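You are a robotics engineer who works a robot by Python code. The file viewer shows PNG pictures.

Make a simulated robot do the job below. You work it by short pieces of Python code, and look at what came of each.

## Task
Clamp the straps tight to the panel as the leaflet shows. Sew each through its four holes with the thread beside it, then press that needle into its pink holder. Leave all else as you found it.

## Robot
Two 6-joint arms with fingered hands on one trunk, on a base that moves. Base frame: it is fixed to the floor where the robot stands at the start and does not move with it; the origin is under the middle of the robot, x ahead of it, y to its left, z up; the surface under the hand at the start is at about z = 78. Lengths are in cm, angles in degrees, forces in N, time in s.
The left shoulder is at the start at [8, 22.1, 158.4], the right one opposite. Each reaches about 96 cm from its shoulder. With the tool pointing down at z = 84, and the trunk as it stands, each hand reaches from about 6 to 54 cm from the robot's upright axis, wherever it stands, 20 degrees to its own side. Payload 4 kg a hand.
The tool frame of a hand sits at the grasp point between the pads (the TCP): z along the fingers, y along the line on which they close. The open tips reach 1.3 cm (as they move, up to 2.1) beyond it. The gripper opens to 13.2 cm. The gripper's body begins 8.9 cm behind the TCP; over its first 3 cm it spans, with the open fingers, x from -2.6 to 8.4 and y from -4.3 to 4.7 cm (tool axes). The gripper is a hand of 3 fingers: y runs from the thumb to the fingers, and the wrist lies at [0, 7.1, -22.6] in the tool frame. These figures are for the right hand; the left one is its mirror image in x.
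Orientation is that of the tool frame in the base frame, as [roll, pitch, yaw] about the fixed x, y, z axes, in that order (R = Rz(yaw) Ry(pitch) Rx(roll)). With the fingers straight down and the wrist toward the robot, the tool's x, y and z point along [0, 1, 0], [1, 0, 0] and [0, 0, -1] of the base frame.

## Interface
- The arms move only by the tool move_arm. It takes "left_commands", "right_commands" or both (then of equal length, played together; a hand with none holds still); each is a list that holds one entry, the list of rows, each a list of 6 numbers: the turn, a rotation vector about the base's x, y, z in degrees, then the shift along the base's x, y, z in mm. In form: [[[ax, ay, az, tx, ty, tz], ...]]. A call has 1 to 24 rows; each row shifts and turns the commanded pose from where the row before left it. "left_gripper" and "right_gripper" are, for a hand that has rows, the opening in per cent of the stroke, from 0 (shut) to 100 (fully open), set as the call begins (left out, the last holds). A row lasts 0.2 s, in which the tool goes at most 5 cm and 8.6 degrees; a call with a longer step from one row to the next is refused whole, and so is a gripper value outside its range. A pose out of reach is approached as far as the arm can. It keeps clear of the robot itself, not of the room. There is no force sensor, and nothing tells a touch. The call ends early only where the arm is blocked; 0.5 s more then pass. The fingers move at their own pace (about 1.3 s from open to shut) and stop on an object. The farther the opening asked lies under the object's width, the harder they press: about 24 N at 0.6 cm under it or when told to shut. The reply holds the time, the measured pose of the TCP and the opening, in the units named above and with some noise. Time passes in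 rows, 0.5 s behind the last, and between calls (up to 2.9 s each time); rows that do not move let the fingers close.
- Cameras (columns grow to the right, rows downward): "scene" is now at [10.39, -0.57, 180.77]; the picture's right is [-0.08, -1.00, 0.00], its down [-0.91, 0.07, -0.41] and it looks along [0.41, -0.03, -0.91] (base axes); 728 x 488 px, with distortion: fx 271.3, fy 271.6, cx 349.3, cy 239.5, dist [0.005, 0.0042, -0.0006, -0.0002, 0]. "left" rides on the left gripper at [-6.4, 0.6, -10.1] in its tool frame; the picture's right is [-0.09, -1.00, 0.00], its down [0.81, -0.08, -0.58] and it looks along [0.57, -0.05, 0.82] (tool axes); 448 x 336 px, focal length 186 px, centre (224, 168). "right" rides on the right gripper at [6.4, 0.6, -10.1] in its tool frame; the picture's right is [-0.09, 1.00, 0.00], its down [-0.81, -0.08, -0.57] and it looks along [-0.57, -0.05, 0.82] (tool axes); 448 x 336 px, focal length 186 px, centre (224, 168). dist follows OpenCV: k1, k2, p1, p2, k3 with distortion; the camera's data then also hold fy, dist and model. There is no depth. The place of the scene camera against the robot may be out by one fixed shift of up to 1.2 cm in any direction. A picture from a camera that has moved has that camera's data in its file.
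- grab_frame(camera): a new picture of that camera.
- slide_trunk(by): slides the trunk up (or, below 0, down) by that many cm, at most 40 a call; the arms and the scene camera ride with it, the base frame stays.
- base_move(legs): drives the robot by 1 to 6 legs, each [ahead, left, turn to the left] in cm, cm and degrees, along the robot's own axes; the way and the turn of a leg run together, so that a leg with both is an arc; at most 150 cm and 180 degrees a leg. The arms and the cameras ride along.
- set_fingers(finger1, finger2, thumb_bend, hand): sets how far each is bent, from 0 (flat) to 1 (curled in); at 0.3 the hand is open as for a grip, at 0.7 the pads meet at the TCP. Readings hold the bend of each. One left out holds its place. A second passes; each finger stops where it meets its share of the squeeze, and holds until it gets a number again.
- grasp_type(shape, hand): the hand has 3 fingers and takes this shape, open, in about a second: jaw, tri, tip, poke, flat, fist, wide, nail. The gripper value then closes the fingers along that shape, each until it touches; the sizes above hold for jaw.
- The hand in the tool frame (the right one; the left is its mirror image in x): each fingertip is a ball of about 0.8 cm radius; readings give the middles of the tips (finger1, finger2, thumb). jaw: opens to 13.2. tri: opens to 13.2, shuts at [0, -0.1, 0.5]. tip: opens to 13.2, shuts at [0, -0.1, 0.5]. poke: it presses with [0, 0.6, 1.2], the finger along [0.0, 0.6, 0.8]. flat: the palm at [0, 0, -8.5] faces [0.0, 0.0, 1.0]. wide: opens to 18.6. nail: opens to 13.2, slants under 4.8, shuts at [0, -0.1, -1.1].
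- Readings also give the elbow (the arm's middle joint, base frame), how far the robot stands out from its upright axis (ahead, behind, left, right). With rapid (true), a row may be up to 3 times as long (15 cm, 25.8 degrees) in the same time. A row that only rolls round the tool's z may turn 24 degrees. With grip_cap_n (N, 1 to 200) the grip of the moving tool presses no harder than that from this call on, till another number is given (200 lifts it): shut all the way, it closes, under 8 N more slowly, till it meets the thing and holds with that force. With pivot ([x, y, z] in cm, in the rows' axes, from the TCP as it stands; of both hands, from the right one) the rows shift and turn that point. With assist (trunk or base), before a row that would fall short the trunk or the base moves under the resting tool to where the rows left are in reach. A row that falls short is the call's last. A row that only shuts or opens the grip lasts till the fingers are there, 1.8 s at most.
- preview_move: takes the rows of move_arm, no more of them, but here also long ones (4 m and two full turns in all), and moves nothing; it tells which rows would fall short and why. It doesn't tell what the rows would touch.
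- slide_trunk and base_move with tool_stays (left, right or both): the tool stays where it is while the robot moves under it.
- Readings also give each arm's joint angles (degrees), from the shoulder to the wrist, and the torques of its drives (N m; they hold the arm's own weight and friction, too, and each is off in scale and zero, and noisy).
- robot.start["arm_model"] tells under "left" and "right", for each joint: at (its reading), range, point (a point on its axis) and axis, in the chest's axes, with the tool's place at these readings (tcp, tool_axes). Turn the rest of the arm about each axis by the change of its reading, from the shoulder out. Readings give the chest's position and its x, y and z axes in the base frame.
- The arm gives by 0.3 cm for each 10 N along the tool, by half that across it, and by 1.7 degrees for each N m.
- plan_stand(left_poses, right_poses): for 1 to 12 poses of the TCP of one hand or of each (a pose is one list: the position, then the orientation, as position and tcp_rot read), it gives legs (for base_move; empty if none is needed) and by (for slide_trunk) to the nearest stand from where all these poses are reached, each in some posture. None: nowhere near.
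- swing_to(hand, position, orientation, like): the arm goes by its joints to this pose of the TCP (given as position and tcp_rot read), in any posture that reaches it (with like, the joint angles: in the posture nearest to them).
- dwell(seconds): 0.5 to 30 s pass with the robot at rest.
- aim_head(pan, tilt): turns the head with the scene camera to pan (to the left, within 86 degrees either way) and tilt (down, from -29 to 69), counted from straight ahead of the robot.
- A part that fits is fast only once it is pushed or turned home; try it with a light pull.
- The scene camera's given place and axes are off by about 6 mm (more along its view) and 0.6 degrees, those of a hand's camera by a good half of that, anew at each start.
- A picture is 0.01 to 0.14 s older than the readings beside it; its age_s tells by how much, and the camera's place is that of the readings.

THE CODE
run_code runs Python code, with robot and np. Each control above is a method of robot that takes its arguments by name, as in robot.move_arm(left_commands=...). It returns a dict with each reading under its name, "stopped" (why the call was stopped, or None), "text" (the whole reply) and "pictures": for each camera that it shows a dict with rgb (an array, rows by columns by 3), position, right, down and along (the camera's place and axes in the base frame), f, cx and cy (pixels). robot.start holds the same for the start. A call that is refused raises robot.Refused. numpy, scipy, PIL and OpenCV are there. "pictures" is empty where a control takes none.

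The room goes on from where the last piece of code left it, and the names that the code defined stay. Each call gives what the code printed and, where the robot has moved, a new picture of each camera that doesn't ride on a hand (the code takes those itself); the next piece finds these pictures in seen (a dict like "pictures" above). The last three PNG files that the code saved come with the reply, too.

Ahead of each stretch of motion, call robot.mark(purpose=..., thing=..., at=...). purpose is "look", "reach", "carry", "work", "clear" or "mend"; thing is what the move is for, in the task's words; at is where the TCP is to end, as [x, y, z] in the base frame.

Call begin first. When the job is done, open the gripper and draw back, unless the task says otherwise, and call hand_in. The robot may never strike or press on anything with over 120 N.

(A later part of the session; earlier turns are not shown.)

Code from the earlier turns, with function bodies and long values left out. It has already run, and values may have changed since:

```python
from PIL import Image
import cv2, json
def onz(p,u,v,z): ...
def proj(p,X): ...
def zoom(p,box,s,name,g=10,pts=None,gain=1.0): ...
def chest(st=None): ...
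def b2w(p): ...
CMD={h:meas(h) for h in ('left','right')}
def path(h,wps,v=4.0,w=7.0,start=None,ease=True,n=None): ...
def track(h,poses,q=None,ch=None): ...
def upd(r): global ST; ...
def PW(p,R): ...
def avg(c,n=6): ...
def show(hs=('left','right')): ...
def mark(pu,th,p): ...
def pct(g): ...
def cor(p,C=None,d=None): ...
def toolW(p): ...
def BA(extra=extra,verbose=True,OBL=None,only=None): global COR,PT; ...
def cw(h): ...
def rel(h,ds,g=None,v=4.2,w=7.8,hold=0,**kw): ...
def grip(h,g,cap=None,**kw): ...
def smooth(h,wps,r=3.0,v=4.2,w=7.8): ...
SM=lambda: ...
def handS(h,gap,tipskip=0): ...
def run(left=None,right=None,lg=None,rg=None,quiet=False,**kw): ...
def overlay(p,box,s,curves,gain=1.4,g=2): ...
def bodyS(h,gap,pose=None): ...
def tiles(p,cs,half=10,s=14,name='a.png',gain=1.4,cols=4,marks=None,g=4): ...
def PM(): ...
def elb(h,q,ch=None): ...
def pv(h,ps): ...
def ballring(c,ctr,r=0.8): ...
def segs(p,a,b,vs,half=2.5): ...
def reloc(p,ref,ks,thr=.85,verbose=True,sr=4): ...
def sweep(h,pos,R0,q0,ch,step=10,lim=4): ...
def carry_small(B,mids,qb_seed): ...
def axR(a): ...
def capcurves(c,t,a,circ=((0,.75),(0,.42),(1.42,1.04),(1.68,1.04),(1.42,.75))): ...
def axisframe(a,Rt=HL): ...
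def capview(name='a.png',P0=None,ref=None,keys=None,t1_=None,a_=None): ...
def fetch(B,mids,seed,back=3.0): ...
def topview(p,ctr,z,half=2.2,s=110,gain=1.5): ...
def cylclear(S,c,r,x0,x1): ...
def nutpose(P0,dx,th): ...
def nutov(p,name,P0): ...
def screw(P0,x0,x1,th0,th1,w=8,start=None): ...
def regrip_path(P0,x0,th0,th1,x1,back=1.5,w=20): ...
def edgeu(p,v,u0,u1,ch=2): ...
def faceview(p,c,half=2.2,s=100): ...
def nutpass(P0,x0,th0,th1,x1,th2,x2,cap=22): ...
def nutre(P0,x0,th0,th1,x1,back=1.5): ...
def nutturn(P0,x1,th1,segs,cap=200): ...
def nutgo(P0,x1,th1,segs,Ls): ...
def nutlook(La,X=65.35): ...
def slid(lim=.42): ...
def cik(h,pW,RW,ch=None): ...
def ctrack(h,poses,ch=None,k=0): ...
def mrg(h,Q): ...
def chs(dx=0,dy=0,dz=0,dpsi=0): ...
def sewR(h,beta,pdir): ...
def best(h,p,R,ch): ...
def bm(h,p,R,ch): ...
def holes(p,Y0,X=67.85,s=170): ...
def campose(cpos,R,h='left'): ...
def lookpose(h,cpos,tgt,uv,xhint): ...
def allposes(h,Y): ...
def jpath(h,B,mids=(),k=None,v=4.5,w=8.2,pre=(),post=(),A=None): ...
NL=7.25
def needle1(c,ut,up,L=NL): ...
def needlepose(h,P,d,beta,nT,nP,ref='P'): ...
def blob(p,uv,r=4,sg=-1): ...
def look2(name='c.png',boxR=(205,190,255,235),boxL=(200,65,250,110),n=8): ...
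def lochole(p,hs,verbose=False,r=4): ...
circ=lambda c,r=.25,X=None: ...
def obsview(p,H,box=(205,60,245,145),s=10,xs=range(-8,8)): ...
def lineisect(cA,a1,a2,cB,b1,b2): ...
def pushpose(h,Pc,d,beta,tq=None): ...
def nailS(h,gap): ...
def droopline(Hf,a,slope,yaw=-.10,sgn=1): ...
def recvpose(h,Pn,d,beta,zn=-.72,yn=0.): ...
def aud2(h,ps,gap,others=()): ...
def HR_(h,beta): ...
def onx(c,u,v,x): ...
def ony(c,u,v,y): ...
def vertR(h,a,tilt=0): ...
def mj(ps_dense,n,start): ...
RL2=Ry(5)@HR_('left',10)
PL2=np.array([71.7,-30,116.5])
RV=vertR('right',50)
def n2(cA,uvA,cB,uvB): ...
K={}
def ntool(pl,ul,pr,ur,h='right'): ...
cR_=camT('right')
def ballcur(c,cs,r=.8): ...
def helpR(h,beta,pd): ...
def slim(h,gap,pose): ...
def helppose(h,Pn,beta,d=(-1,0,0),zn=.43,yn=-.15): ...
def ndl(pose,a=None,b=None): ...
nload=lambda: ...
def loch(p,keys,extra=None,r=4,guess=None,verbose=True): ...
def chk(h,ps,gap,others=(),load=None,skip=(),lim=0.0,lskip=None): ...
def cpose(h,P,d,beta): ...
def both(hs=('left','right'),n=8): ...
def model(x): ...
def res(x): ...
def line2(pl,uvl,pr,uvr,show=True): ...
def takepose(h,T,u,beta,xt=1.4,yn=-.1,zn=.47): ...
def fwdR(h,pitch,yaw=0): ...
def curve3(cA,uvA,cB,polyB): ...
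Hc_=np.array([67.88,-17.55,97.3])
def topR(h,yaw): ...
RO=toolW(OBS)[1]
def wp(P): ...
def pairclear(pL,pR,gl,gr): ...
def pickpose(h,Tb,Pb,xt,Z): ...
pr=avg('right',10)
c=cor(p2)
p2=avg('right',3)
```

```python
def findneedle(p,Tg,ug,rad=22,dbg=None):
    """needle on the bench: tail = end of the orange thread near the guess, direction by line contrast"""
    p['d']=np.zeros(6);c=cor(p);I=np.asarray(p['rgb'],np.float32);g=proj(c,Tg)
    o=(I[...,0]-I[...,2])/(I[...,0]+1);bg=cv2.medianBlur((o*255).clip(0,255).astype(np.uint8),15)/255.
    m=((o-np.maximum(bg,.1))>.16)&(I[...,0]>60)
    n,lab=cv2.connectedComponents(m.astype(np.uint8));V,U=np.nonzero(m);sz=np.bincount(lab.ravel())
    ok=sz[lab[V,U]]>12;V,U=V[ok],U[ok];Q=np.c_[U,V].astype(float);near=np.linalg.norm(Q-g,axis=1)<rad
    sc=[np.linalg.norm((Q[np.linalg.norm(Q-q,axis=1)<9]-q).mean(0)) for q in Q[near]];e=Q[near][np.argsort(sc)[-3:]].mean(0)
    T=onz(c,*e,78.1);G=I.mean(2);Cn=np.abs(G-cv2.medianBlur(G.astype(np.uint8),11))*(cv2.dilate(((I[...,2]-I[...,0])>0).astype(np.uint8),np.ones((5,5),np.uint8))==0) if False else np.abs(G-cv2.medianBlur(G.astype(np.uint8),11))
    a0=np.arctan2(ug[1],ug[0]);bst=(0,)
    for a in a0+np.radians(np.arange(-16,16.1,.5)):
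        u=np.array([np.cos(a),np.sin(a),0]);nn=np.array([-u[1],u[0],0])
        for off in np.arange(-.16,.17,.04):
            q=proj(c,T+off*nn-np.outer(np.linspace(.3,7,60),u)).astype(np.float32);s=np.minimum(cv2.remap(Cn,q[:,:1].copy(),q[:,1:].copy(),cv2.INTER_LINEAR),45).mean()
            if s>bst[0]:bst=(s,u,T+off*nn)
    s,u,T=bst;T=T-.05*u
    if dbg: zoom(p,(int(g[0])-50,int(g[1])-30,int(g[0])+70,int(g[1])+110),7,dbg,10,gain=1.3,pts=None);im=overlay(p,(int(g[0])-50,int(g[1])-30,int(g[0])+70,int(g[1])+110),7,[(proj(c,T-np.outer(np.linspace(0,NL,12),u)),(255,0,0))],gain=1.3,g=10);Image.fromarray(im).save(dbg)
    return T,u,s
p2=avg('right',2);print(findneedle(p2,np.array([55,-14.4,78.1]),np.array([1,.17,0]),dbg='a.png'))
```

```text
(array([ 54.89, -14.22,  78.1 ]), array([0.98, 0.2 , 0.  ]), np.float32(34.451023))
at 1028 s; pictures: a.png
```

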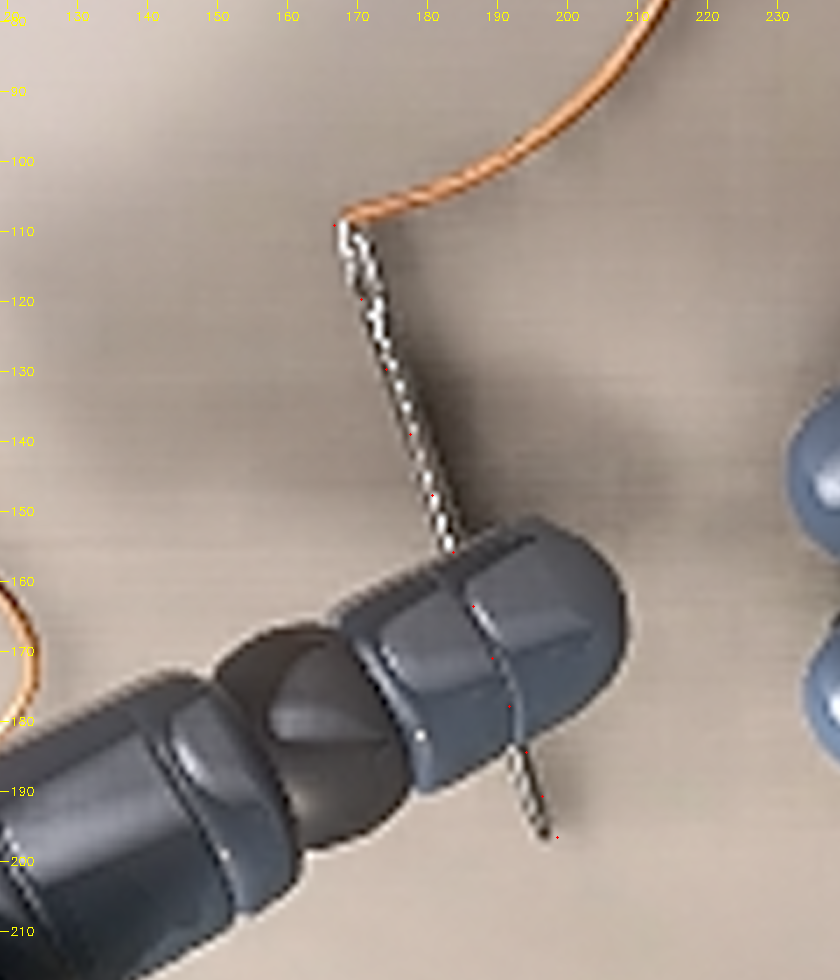

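```python
def benchpick(h,Tg,ug,vel=(0,0,0),xt=1.55,Zd=77.62):
    vel=np.array(vel,float);T,u,s=findneedle(avg(h,2),Tg,ug);print(T,u,s)
    T=T+vel*1.5;G=pickpose(h,T,T-NL*u,xt,78.35);A=cw(h);D=np.linalg.norm((G[0]-A[0])[:2])
    mark('reach',h+' needle',[G[0][0],G[0][1],Zd])
    if D>.6:
        up=max(A[0][2],78.8);mid=(A[0]+G[0])/2;mid[2]=(up+78.8)/2
        run(**{h:smooth(h,[(mid,G[1]),G],r=1,v=1.0),('lg' if h=='left' else 'rg'):pct(1.8)},quiet=True)
        p=avg(h,2);T,u,s=findneedle(p,T,u,dbg='a.png');print(T,u,s)
        t,R=toolW(p);CMD[h]=PW(np.r_[t[:2],cw(h)[0][2]],cw(h)[1])
    T=T+vel*1.6;G=pickpose(h,T,T-NL*u,xt,Zd);H=(np.r_[G[0][:2],78.1],G[1])
    run(**{h:path(h,[PW(*H)],n=1)+[PW(*G)]},quiet=True)
    p0=avg(h,1);grip(h,0,cap=5);p1=avg(h,2)
    rel(h,[[0,0,2.4]],v=.8);p2=avg(h,8)
    Image.fromarray(np.hstack([zoom(p,(195,115,255,225),7,None,10,gain=1.3) for p in (p0,p1,p2)])).save('b.png');return p2
pr=benchpick('right',np.array([55.05,-13.9,78.1]),np.array([.98,.19,0]),vel=(.05,.1,0))
```

```text
[ 55.04 -14.02  78.1 ] [0.98 0.18 0.  ] 28.322405
[ 55.18 -13.89  78.1 ] [0.98 0.2  0.  ] 42.335552
t 1036.0 gap 0.0 [[1.2, 0.4, -1.21], [-1.19, 0.52, -1.11], [0.09, -0.63, -1.34]] [0.76, 0.76, 0.6]
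t 1037.3
right W [ 53.77 -14.2   80.01] err [-0.01 -0.02 -0.01] rot err [-0.08 -0.05 -0.08] gap 0.0 q [-17.2   8.5  93.3  39.7 -94.5 102.5]
at 1037 s; pictures: scene, a.png, b.png
```

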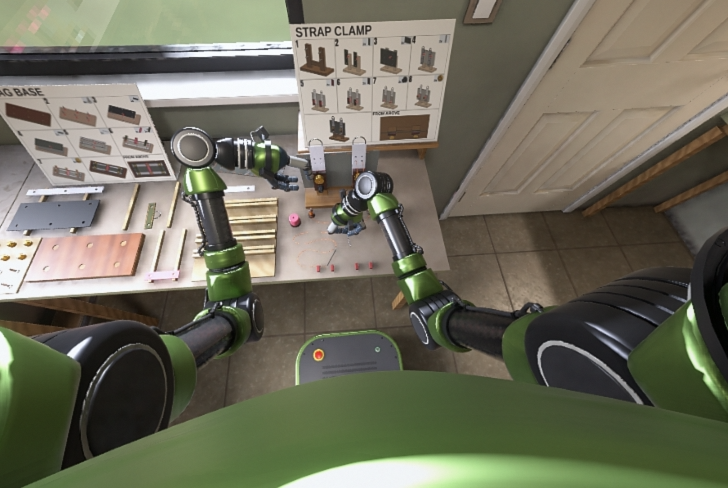

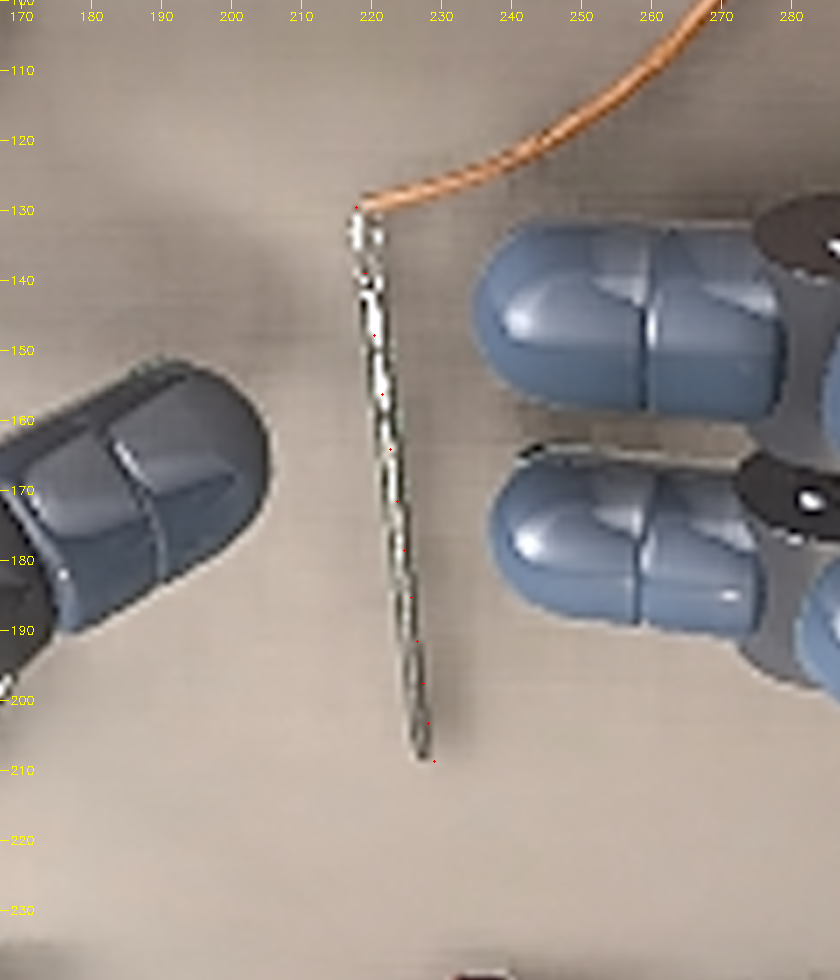

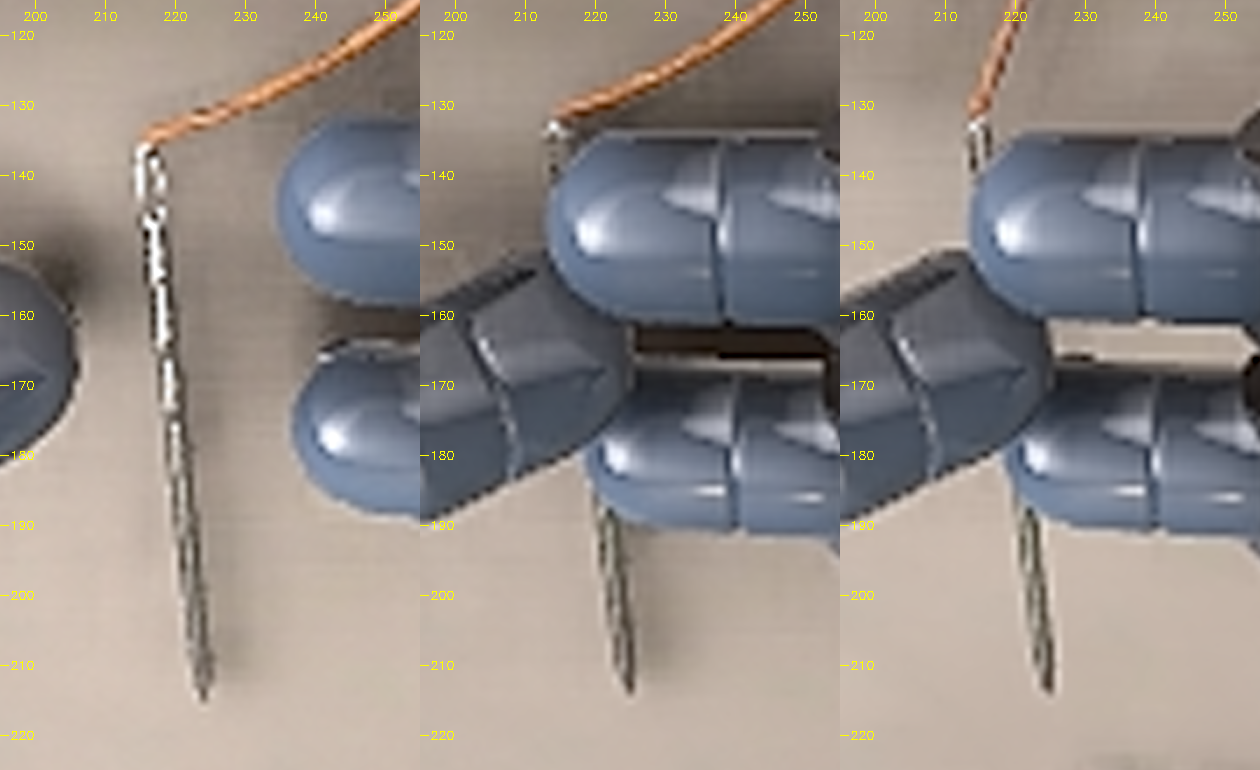

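```python
nT,nP=needle1(cR_,(214.6,132),(224.7,214),L=7.22);print(nT,nP)
K['a0']=pr
print({k:PT[k] for k in ('sRa','sRb','sRc','sRd','bRa','bRb','bRc','bRd')})
BF=-72
Cpre=cpose('right',(67.2,-17.68,99.2),[1,0,0],BF);print(Cpre[0],best('right',*Cpre,chest()))
pR=jpath('right',Cpre,mids=[(.2,(54,-15.5,87.5)),(.55,(55.5,-20,96)),(.85,(58.8,-19,99.3))],k=0,v=3.5,w=8.2)
def chkn(h,ps,gap,**k):
    global handS
    hs=handS;globals()['handS']=lambda hh,g:(globals().__setitem__('handS',hs),nailS(hh,g))[1]
    try: return chk(h,ps,gap,**k)
    finally: globals()['handS']=hs
OBp=(np.array([63.6,-12.1,109.6]),RO)
pL=smooth('left',[((60,-7,109),RO),OBp],r=4,v=1.6)
chkn('right',pR,0,load=nload(),others=[bodyS('left',3,OBp)]);chk('left',pL,3)
for P in pR[::3]: T_,P_=ndl(wp(P));print(T_.round(1),(P_-T_).round(1),np.linalg.norm(T_-Hc_).round(1))
print(track('right',pR)[0][::3].round(0))
```

```text
[ 1.85 -0.2  -0.51] [-5.37 -0.26 -0.51]
{'sRa': array([ 67.88, -17.6 ,  99.18]), 'sRb': array([ 67.88, -19.39,  99.21]), 'sRc': array([ 67.88, -17.62,  97.38]), 'sRd': array([ 67.88, -19.41,  97.41]), 'bRa': array([ 68.73, -17.64,  99.21]), 'bRb': array([ 68.73, -19.44,  99.24]), 'bRc': array([ 68.73, -17.67,  97.41]), 'bRd': array([ 68.73, -19.47,  97.44])}
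[ 61.83 -17.12  99.25] [3, 19, 96, 35, -112, -79] m3 | [3, 19, 96, -145, 112, 101] m3
right 22 rows env (np.float64(2.79), 'table', array([ 53.8, -14.2,  80.5])) other 6.5 load (np.float64(0.53), 'strapR', array([ 61.8, -17.1,  99.2])) margin 0 err 2.16
left 10 rows env (np.float64(2.69), 'ring2L', array([ 63.6, -12.1, 109.6])) other 9.0 load (9, '') margin 15 err 0.01
[ 55.5 -13.6  81.5] [-7.  -1.7 -0.3] 20.4
[ 55.1 -14.1  87.3] [-5.7 -3.8 -2.3] 16.5
[ 54.7 -15.6  92. ] [-3.4 -5.2 -3.7] 14.3
[ 54.5 -17.6  95.4] [-0.5 -5.8 -4.3] 13.5
[ 54.7 -19.1  97.8] [ 2.5 -5.4 -4. ] 13.3
[ 55.5 -19.4  99.3] [ 5.1 -4.1 -3. ] 12.7
[ 57.4 -18.7  99.7] [ 6.8 -2.1 -1.5] 10.8
[ 60.  -17.7  99.2] [7.2 0.  0. ] 8.1
[[ -17.    8.   95.   40.  -96.   99.]
 [ -16.    3.  109.   40. -103.   79.]
 [ -11.   -0.  118.   40. -109.   55.]
 [  -4.   -2.  122.   41. -115.   26.]
 [   3.   -0.  121.   41. -115.   -3.]
 [   6.    5.  116.   40. -115.  -31.]
 [   5.   12.  106.   37. -115.  -57.]
 [   3.   19.   96.   35. -112.  -78.]]
at 1037 s; pictures: none, as the robot has not moved
```

```python
c0,C0=chest()
tests=[('right',Cpre),('right',cpose('right',(70.9,-17.68,99.2),[1,0,0],BF)),('right',needlepose('right',(69.3,-19.45,99.2),[-1,0,0],-48,np.array([1.6,-.17,.43]),np.array([-5.62,-.18,.43]))),('right',needlepose('right',(69.3,-17.7,97.4),[-1,0,0],-48,np.array([1.6,-.17,.43]),np.array([-5.62,-.18,.43]))),
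('left',helppose('left',(70.8,-17.65,99.2),22)),('left',helppose('left',(73.5,-17.65,99.2),22)),('left',(PL2,RL2)),('right',(np.array([70.6,-30.6,107.2]),RV)),('left',(np.array([47,-9,77.6]),topR('left',150))),('right',(np.array([59.6,-28,86]),vertR('right',50)))]
for dz in (0,3,5,6):
    chh=(c0+[0,0,dz],C0);print(dz,[(int(bm(h,*P,chh)),int(cik(h,*P,chh)[0][2]) if cik(h,*P,chh) else None) for h,P in tests])
```

```text
0 [(3, 95), (5, 87), (18, 52), (20, 49), (25, 72), (26, 64), (21, 53), (15, 91), (13, 96), (13, 74)]
3 [(7, 92), (9, 83), (18, 46), (20, 42), (27, 69), (28, 60), (23, 53), (15, 87), (16, 91), (13, 65)]
5 [(9, 89), (12, 81), (18, 41), (20, 36), (28, 67), (30, 58), (24, 53), (15, 84), (19, 87), (14, 59)]
6 [(11, 88), (13, 79), (18, 37), (20, 32), (29, 66), (30, 56), (25, 52), (15, 82), (20, 85), (14, 56)]
at 1037 s; pictures: none, as the robot has not moved
```

```python
mark('carry','right needle',Cpre[0])
r=upd(robot.slide_trunk(by=5));print(r['t'],r['stopped'],b2w(chest()[0]))
for h in CMD: CMD[h]=(CMD[h][0]+[0,0,5],CMD[h][1])
show();ch=chest()
pR=jpath('right',Cpre,mids=[(.25,(54.8,-15.8,90)),(.55,(56.3,-18,94.5)),(.85,(59.3,-17.6,98.3))],k=0,v=3.5,w=8.2)
pL=smooth('left',[((60,-7,110.5),RO),OBp],r=4,v=1.0)
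chkn('right',pR,0,load=nload(),others=[bodyS('left',3,OBp)]);chk('left',pL,3)
for P in pR[::3]: T_,P_=ndl(wp(P));print(T_.round(1),(P_-T_).round(1),np.linalg.norm(T_-Hc_).round(1))
print(track('right',pR)[0][::3].round(0))
```

```text
1038.7 None [  5.51 -12.59 141.02]
left W [ 58.04  -2.87 108.03] err [0.04 0.13 0.03] rot err [-0.25 -0.04  0.02] gap 2.96 q [   6.    13.2  115.4   74.5 -100.6  118.1]
right W [ 53.82 -14.19  84.97] err [ 0.05 -0.01 -0.05] rot err [-0.04  0.   -0.12] gap 0.0 q [-17.3   8.5  93.4  39.7 -94.6 102.6]
right 22 rows env (np.float64(3.64), 'nutR', array([ 61.8, -17.1,  99.2])) other 4.8 load (np.float64(0.53), 'strapR', array([ 61.8, -17.1,  99.2])) margin 7 err 0.00
left 13 rows env (np.float64(2.69), 'ring2L', array([ 63.6, -12.1, 109.6])) other 9.0 load (9, '') margin 15 err 0.00
[ 55.6 -13.7  86.1] [-7.  -1.7 -0.3] 17.1
[ 55.6 -14.1  89.5] [-5.7 -3.8 -2.3] 14.9
[ 55.5 -14.9  92.3] [-3.4 -5.2 -3.7] 13.6
[ 55.4 -16.1  94.4] [-0.5 -5.8 -4.3] 12.9
[ 55.5 -17.   96.3] [ 2.5 -5.4 -4. ] 12.4
[ 56.2 -17.4  97.9] [ 5.1 -4.1 -3. ] 11.7
[ 57.9 -17.5  98.9] [ 6.8 -2.1 -1.4] 10.1
[ 60.  -17.7  99.2] [7.2 0.  0. ] 8.1
[[ -17.    8.   94.   40.  -95.   99.]
 [ -16.    3.  104.   39.  -99.   76.]
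 [ -12.   -1.  111.   38. -102.   50.]
 [  -6.   -4.  113.   38. -105.   21.]
 [  -1.   -2.  112.   37. -107.   -8.]
 [   3.    2.  107.   36. -108.  -35.]
 [   4.   10.   99.   35. -108.  -62.]
 [   3.   17.   90.   33. -105.  -83.]]
at 1039 s; pictures: scene
```

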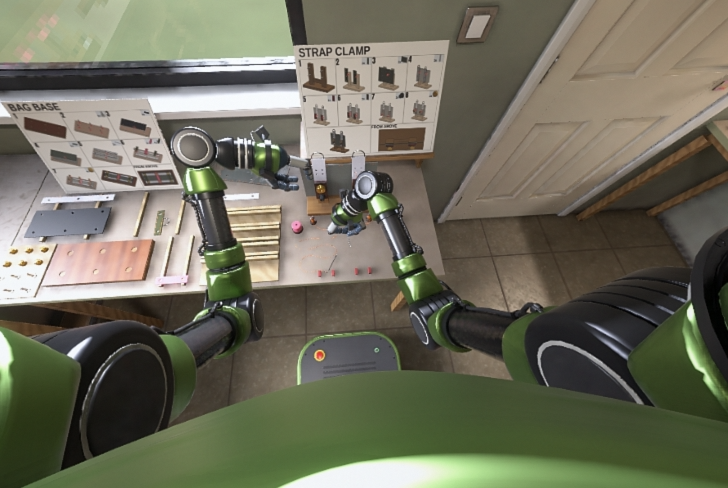

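```python
run(left=pL,right=pR,lg=pct(4))
pl,pr=both(n=10);K['a1']=(pl,pr)
zoom(pl,(170,60,290,190),8,'a.png',10,gain=1.2);zoom(pr,(130,100,310,260),6,'b.png',10,gain=1.2)
```

```text
t 1046.5
left W [ 63.55 -12.05 109.61] err [-0.05  0.05  0.01] rot err [-0.15 -0.09  0.01] gap 3.94 q [ -5.9  21.6 106.   67.3 -91.4 120.1]
right W [ 61.79 -17.19  99.25] err [-0.04 -0.07  0.  ] rot err [0.07 0.26 0.21] gap 0.0 q [   3.    17.    91.1   33.5 -106.4  -82.5]
at 1047 s; pictures: scene, a.png, b.png
```

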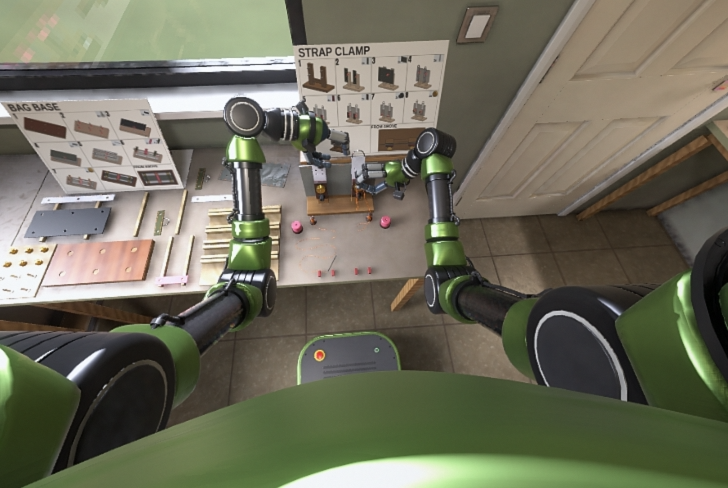

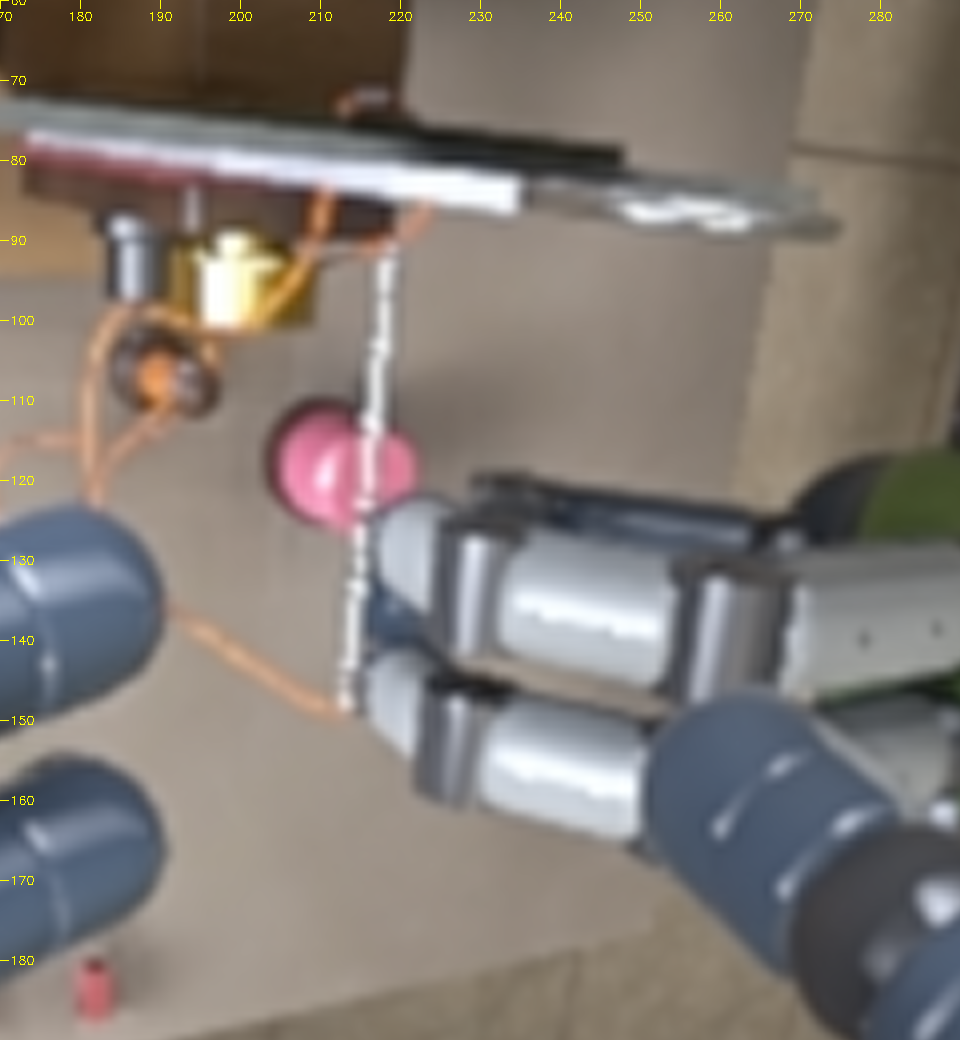

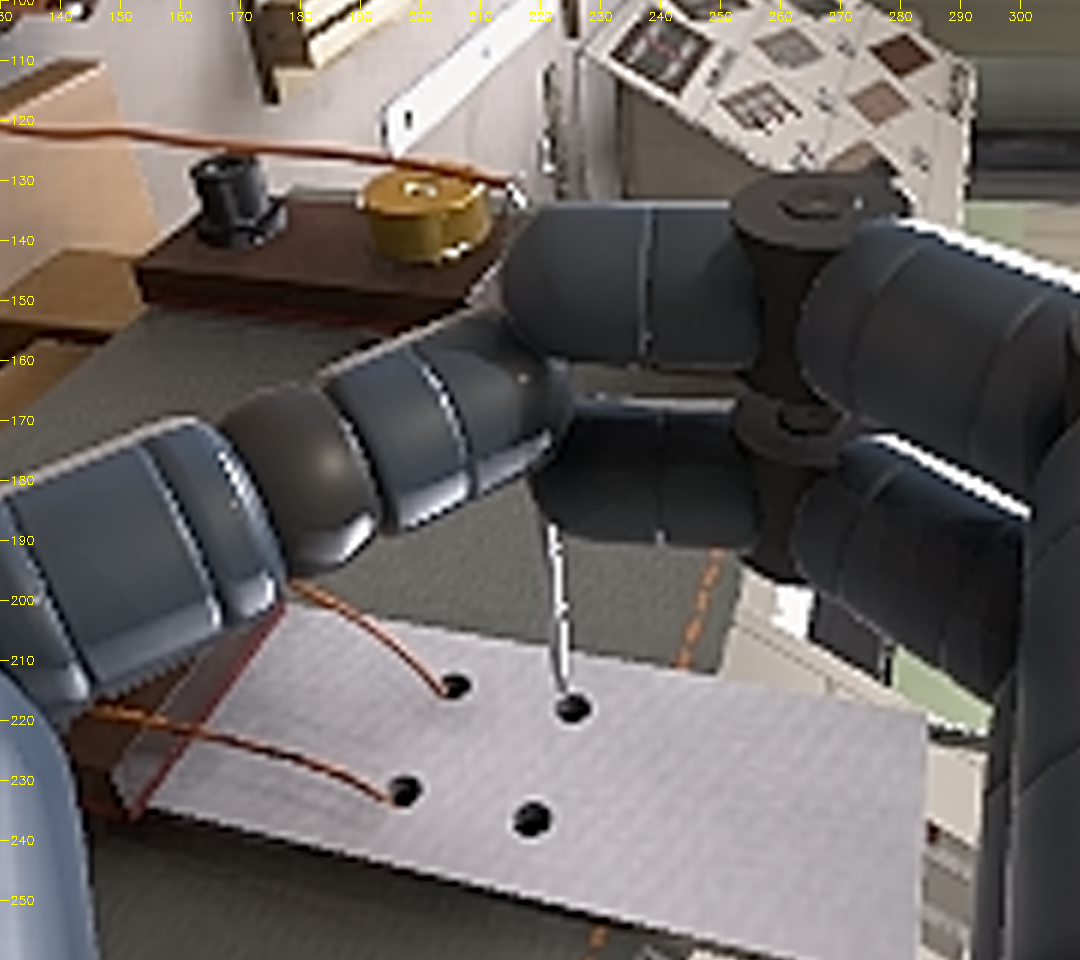

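```python
import inspect
pl,pr=both()
K['a2']=(pl,pr)
zoom(pr,(170,180,270,260),9,'a.png',gain=1.4)
zoom(pl,(150,60,300,200),6,'b.png',gain=1.4)
Image.fromarray(np.hstack([pl['rgb'],pr['rgb']]).astype(np.uint8)).resize((1792,672)).save('c.png')
```

```text
at 1050 s; pictures: a.png, b.png, c.png
```

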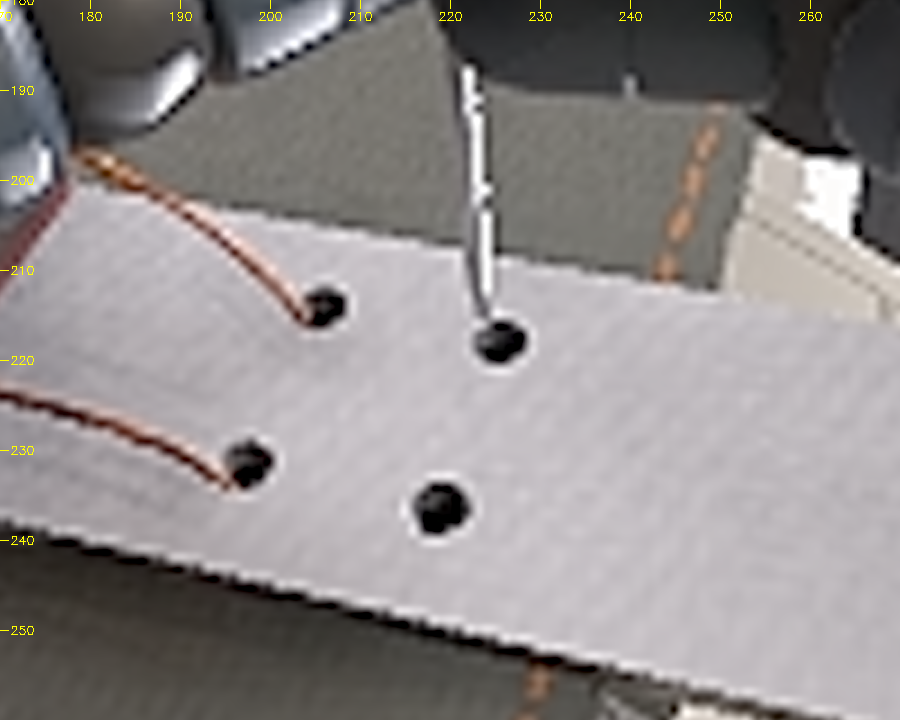

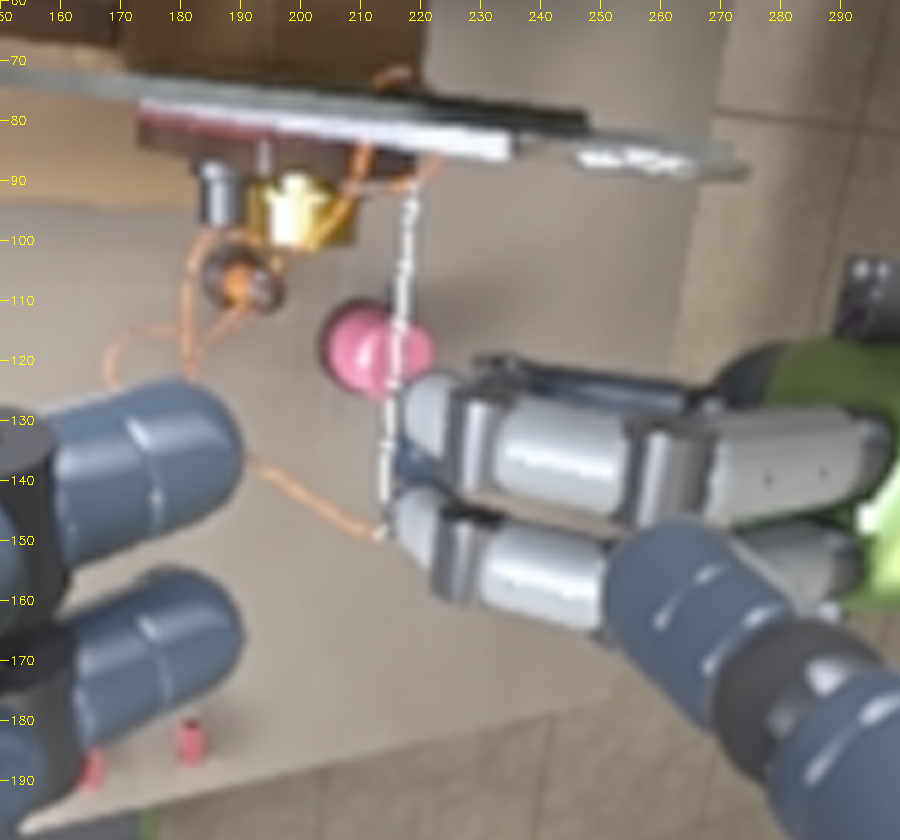

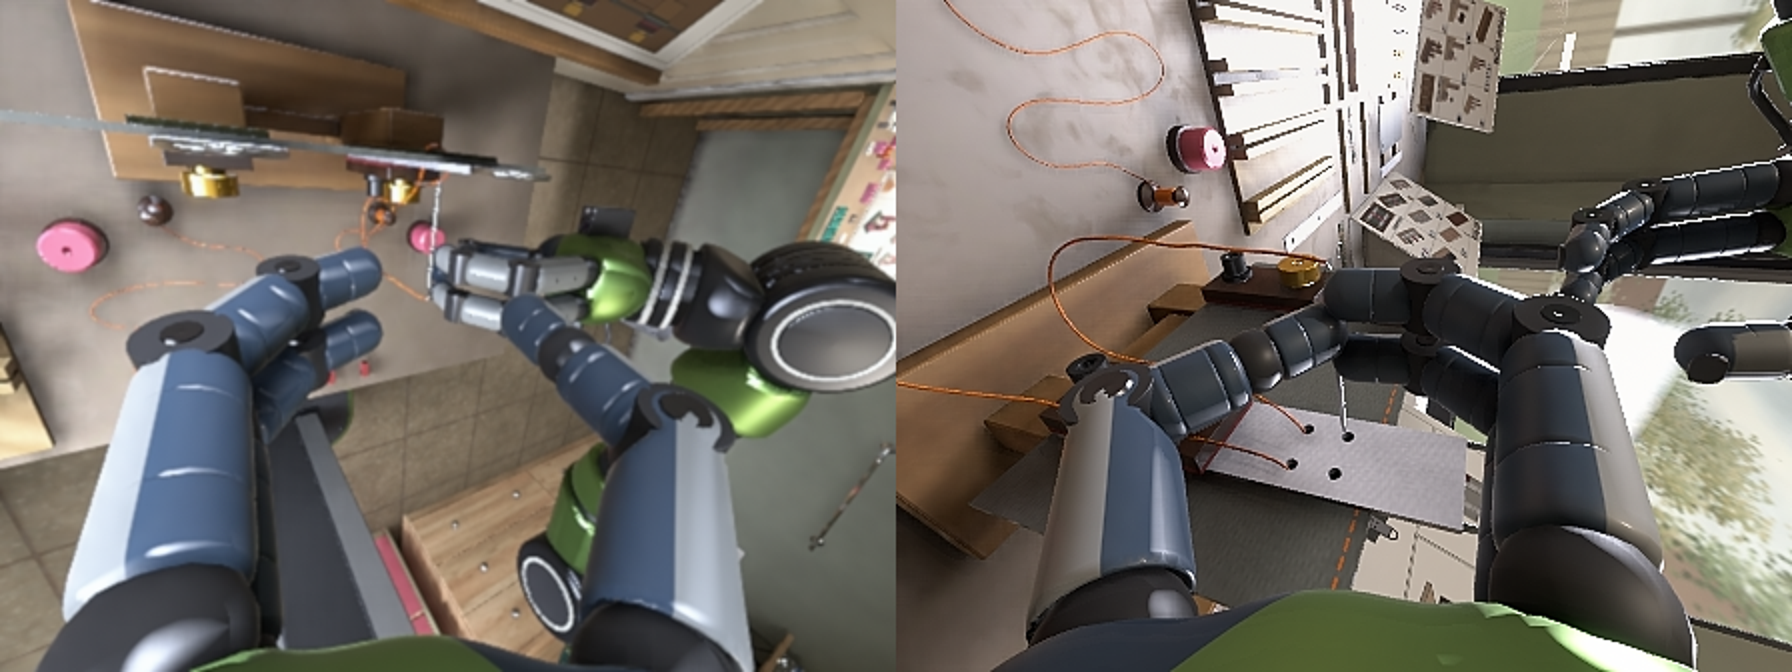

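```python
np.set_printoptions(precision=2,suppress=True,linewidth=160)
for k,v in PT.items(): print(k,np.round(v,2))
o=loch(pr,['sRa','sRb','sRc','sRd'],guess=[(225.6,218),(218.5,236.5),(205.7,214.3),(197.3,231.7)]);print(o)
t,R=toolW(pr);print(t,ndl((t,R)),cw('right')[0],ndl(cw('right')))
print(proj(cor(pr),np.array(ndl((t,R)))))
pl['d']=np.zeros(6)
zoom(pl,(50,50,290,130),6,'a.png',gain=1.4,pts=None)
ks=[k for k in PT if k[:2] in ('Rp','Lp','Rs','Ls')]
print({k:proj(cor(pl),PT[k]).round(1) for k in ks})
print(proj(cor(pl),np.array(ndl((t,R)))))
tiles(pr,[(224,215)],half=10,s=40,name='b.png',cols=1,marks=[(proj(cor(pr),np.array(ndl((t,R)))),(0,255,0))])
```

```text
JBL [75.56 -0.68 79.67]
JFL [64.82 -0.67 79.46]
JFR [ 64.71 -24.56  79.65]
LlB [68.74 -6.67 87.44]
LlT [65.4  -6.67 87.44]
LpBR [70.89 -8.62 94.38]
LpFL [68.83 -4.76 94.34]
LpFR [68.84 -8.66 94.35]
LuB [68.74 -6.69 92.47]
LuT [65.4  -6.69 92.46]
RlB [ 68.72 -18.67  87.44]
RlT [ 65.38 -18.68  87.48]
RpBL [ 70.78 -16.64  94.41]
RpBR [ 70.79 -20.56  94.35]
RpF0 [ 68.74 -16.83  79.84]
RpFL [ 68.76 -16.8   94.33]
RpFR [ 68.79 -20.62  94.34]
RuB [ 68.7  -18.7   92.43]
RuT [ 65.36 -18.69  92.47]
b1TL [54.86 20.22 87.03]
b1TR [54.66 16.18 87.25]
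b1u [54.44 18.29 85.57]
b2TL [54.97 13.87 86.86]
b2u [54.39 11.93 85.63]
c1 [44.4  31.17 80.26]
c2 [45.48 19.49 80.3 ]
g1TL [60.84 33.12 93.28]
g1TR [60.98 28.55 93.25]
g1a [60.75 31.74 92.04]
g1b [60.71 29.94 92.05]
g1c [60.77 31.73 90.24]
g1d [60.71 29.95 90.26]
g1u [60.1  30.84 85.69]
g2TL [60.22 26.87 93.24]
g2TR [60.29 22.18 93.23]
g2a [60.17 25.44 91.97]
g2b [60.14 23.63 91.99]
g2c [60.16 25.43 90.15]
g2d [60.19 23.64 90.19]
g2u [60.47 24.58 85.03]
hL [59.85  2.96 81.26]
hR [ 59.63 -27.98  81.42]
n1 [45.03 26.56 80.18]
n2 [44.57 13.44 80.22]
pTL [67.5  32.9  94.21]
pTR [67.44  9.76 94.27]
pa [67.17 28.25 92.49]
pb [67.11 26.44 92.5 ]
pc [67.09 28.25 90.75]
pd [67.17 26.44 90.7 ]
r1TR [49.53 28.83 87.4 ]
r2TL [49.71 26.58 87.1 ]
r2TR [49.72 22.56 87.2 ]
r2u [49.53 24.54 85.38]
rackFL [41.17 33.85 78.64]
railB [49.16 33.8  80.7 ]
railF [48.26 33.79 80.5 ]
railFR [48.48  8.78 80.3 ]
s9BR [64.15 -8.99 86.17]
s9TL [ 64.22  -4.38 100.56]
s9TR [ 64.26  -8.87 100.58]
s9a [64.25 -5.72 99.32]
s9b [64.32 -7.54 99.28]
s9c [63.71 -5.75 97.87]
s9d [64.11 -7.51 97.6 ]
s9l [64.28 -6.68 87.39]
s9u [64.22 -6.63 92.47]
w1TL [61.07 20.16 96.78]
w1TR [60.97 16.31 96.85]
w1a [60.73 19.18 92.08]
w1b [60.72 17.37 92.06]
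w1c [60.69 19.18 90.27]
w1d [60.65 17.37 90.3 ]
w1u [60.4  18.31 85.34]
w2TL [61.08 13.87 96.79]
w2TR [61.01 10.   96.9 ]
sRc [ 67.88 -17.62  97.38]
sRd [ 67.88 -19.41  97.41]
sLc [67.85 -5.78 97.43]
sLd [67.85 -7.58 97.43]
sRa [ 67.88 -17.6   99.18]
sRb [ 67.88 -19.39  99.21]
sLa [67.83 -5.78 99.23]
sLb [67.83 -7.58 99.23]
LpBL [70.85 -4.72 94.37]
bRa [ 68.73 -17.64  99.21]
bRb [ 68.73 -19.44  99.24]
bRc [ 68.73 -17.67  97.41]
bRd [ 68.73 -19.47  97.44]
RpF_L [ 68.73 -16.87  94.22]
RpF_R [ 68.73 -20.72  94.22]
RpB_L [ 70.78 -16.87  94.22]
RpB_R [ 70.78 -20.72  94.22]
RsL [ 68.73 -16.26 100.35]
RsR [ 68.73 -20.79 100.43]
bLa [68.73 -5.65 99.18]
bLb [68.73 -7.45 99.2 ]
bLc [68.73 -5.66 97.38]
bLd [68.73 -7.46 97.4 ]
LsL [ 68.73  -4.28 100.34]
LsR [ 68.73  -8.8  100.37]
LpF_L [68.73 -4.73 94.22]
LpF_R [68.73 -8.58 94.22]
LpB_L [70.78 -4.73 94.22]
LpB_R [70.78 -8.58 94.22]
locate [-0.01  0.07  0.05  0.03 -0.02  0.02] res px [ 0.1  0.3 -0.2 -0.1  0.3 -0.   0.  -0.3]
{'sRa': array([225.56, 217.82]), 'sRb': array([218.98, 236.47]), 'sRc': array([205.54, 214.26]), 'sRd': array([197.42, 231.72])}
[ 61.88 -17.16  99.25] (array([ 60.03, -17.72,  99.21]), array([ 67.25, -17.7 ,  99.19])) [ 61.83 -17.12  99.25] (array([ 59.98, -17.68,  99.2 ]), array([ 67.2 , -17.68,  99.2 ]))
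[[214.6 132. ]
 [224.7 214. ]]
{'LpBR': array([119.3,  40.3]), 'LpFL': array([76.3, 58.3]), 'LpFR': array([122.6,  63.6]), 'RpBL': array([193.7,  54. ]), 'RpBR': array([220.9,  58.6]), 'RpF0': array([163.,  71.]), 'RpFL': array([194.3,  72.6]), 'RpFR': array([220. ,  75.3]), 'LpBL': array([70.2, 32.4]), 'RpF_L': array([194.4,  72.9]), 'RpF_R': array([220.1,  75.8]), 'RpB_L': array([194.8,  54.4]), 'RpB_R': array([221.4,  58.8]), 'RsL': array([213.2,  73.7]), 'RsR': array([248.3,  77.8]), 'LsL': array([61.9, 55.9]), 'LsR': array([133.2,  64.3]), 'LpF_L': array([76.3, 59.5]), 'LpF_R': array([121.7,  64.7]), 'LpB_L': array([70.7, 33.6]), 'LpB_R': array([118.8,  41.6])}
[[214.36 148.96]
 [218.47  89.17]]
at 1050 s; pictures: a.png, b.png
```

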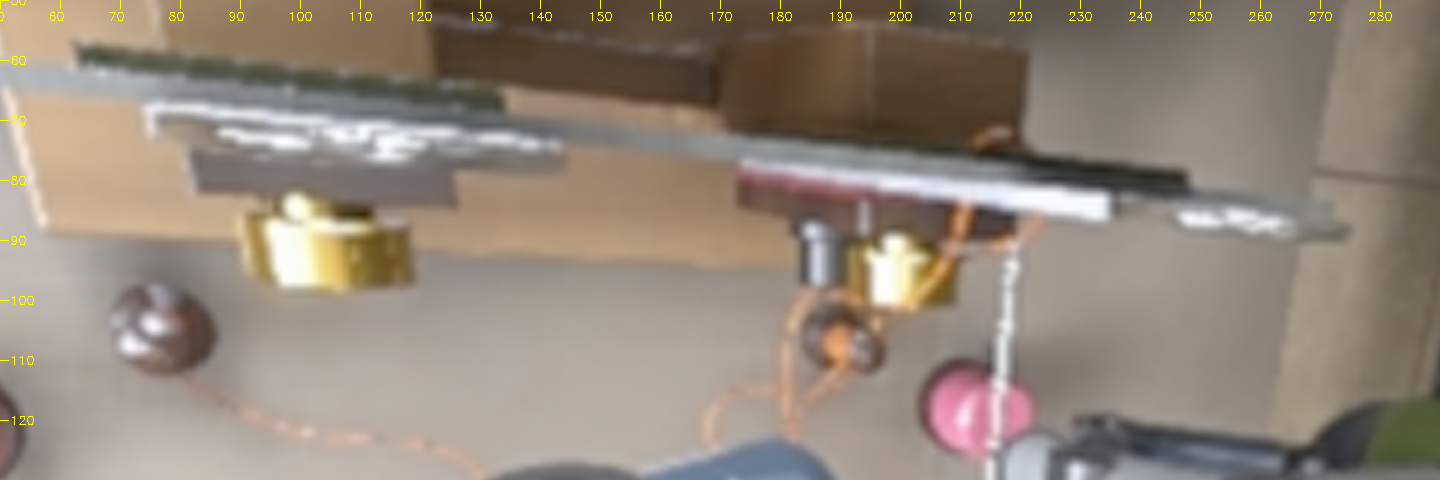

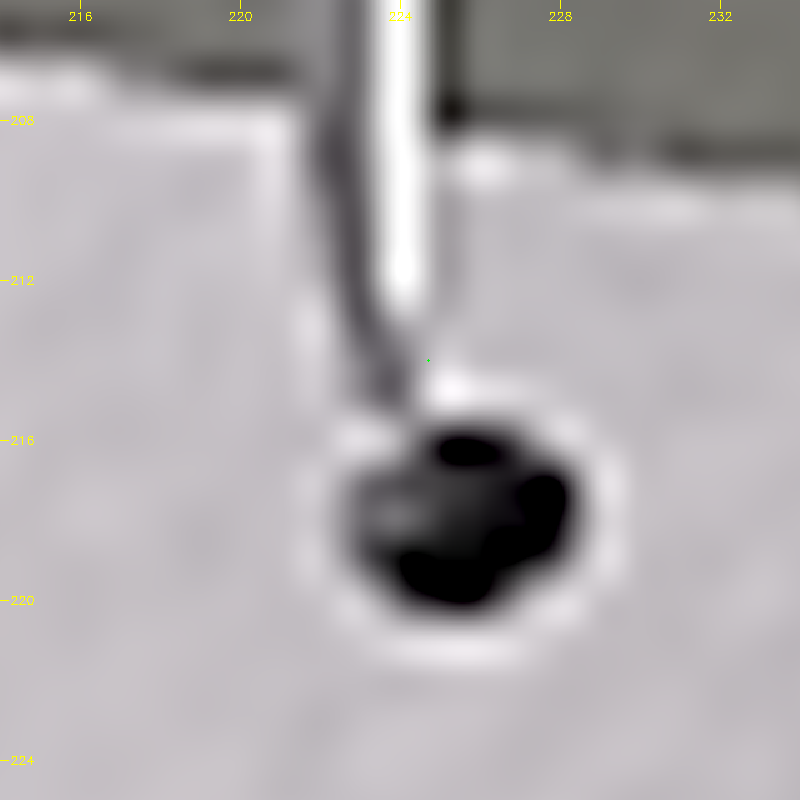

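```python
ks=['RsR','LsL','LsR','RpB_R','RpB_L','LpB_L','LpB_R','RsL']
uv=proj(cor(pl),np.array([PT[k] for k in ks]))
tiles(pl,uv,half=10,s=18,name='a.png',marks=[(uv,(0,255,0))])
tiles(pl,[(218,92),(214,147),(235,84),(173,79)],half=10,s=18,name='b.png',marks=[(proj(cor(pl),np.array(ndl((t,R)))),(0,255,0))])
```

```text
at 1050 s; pictures: a.png, b.png
```

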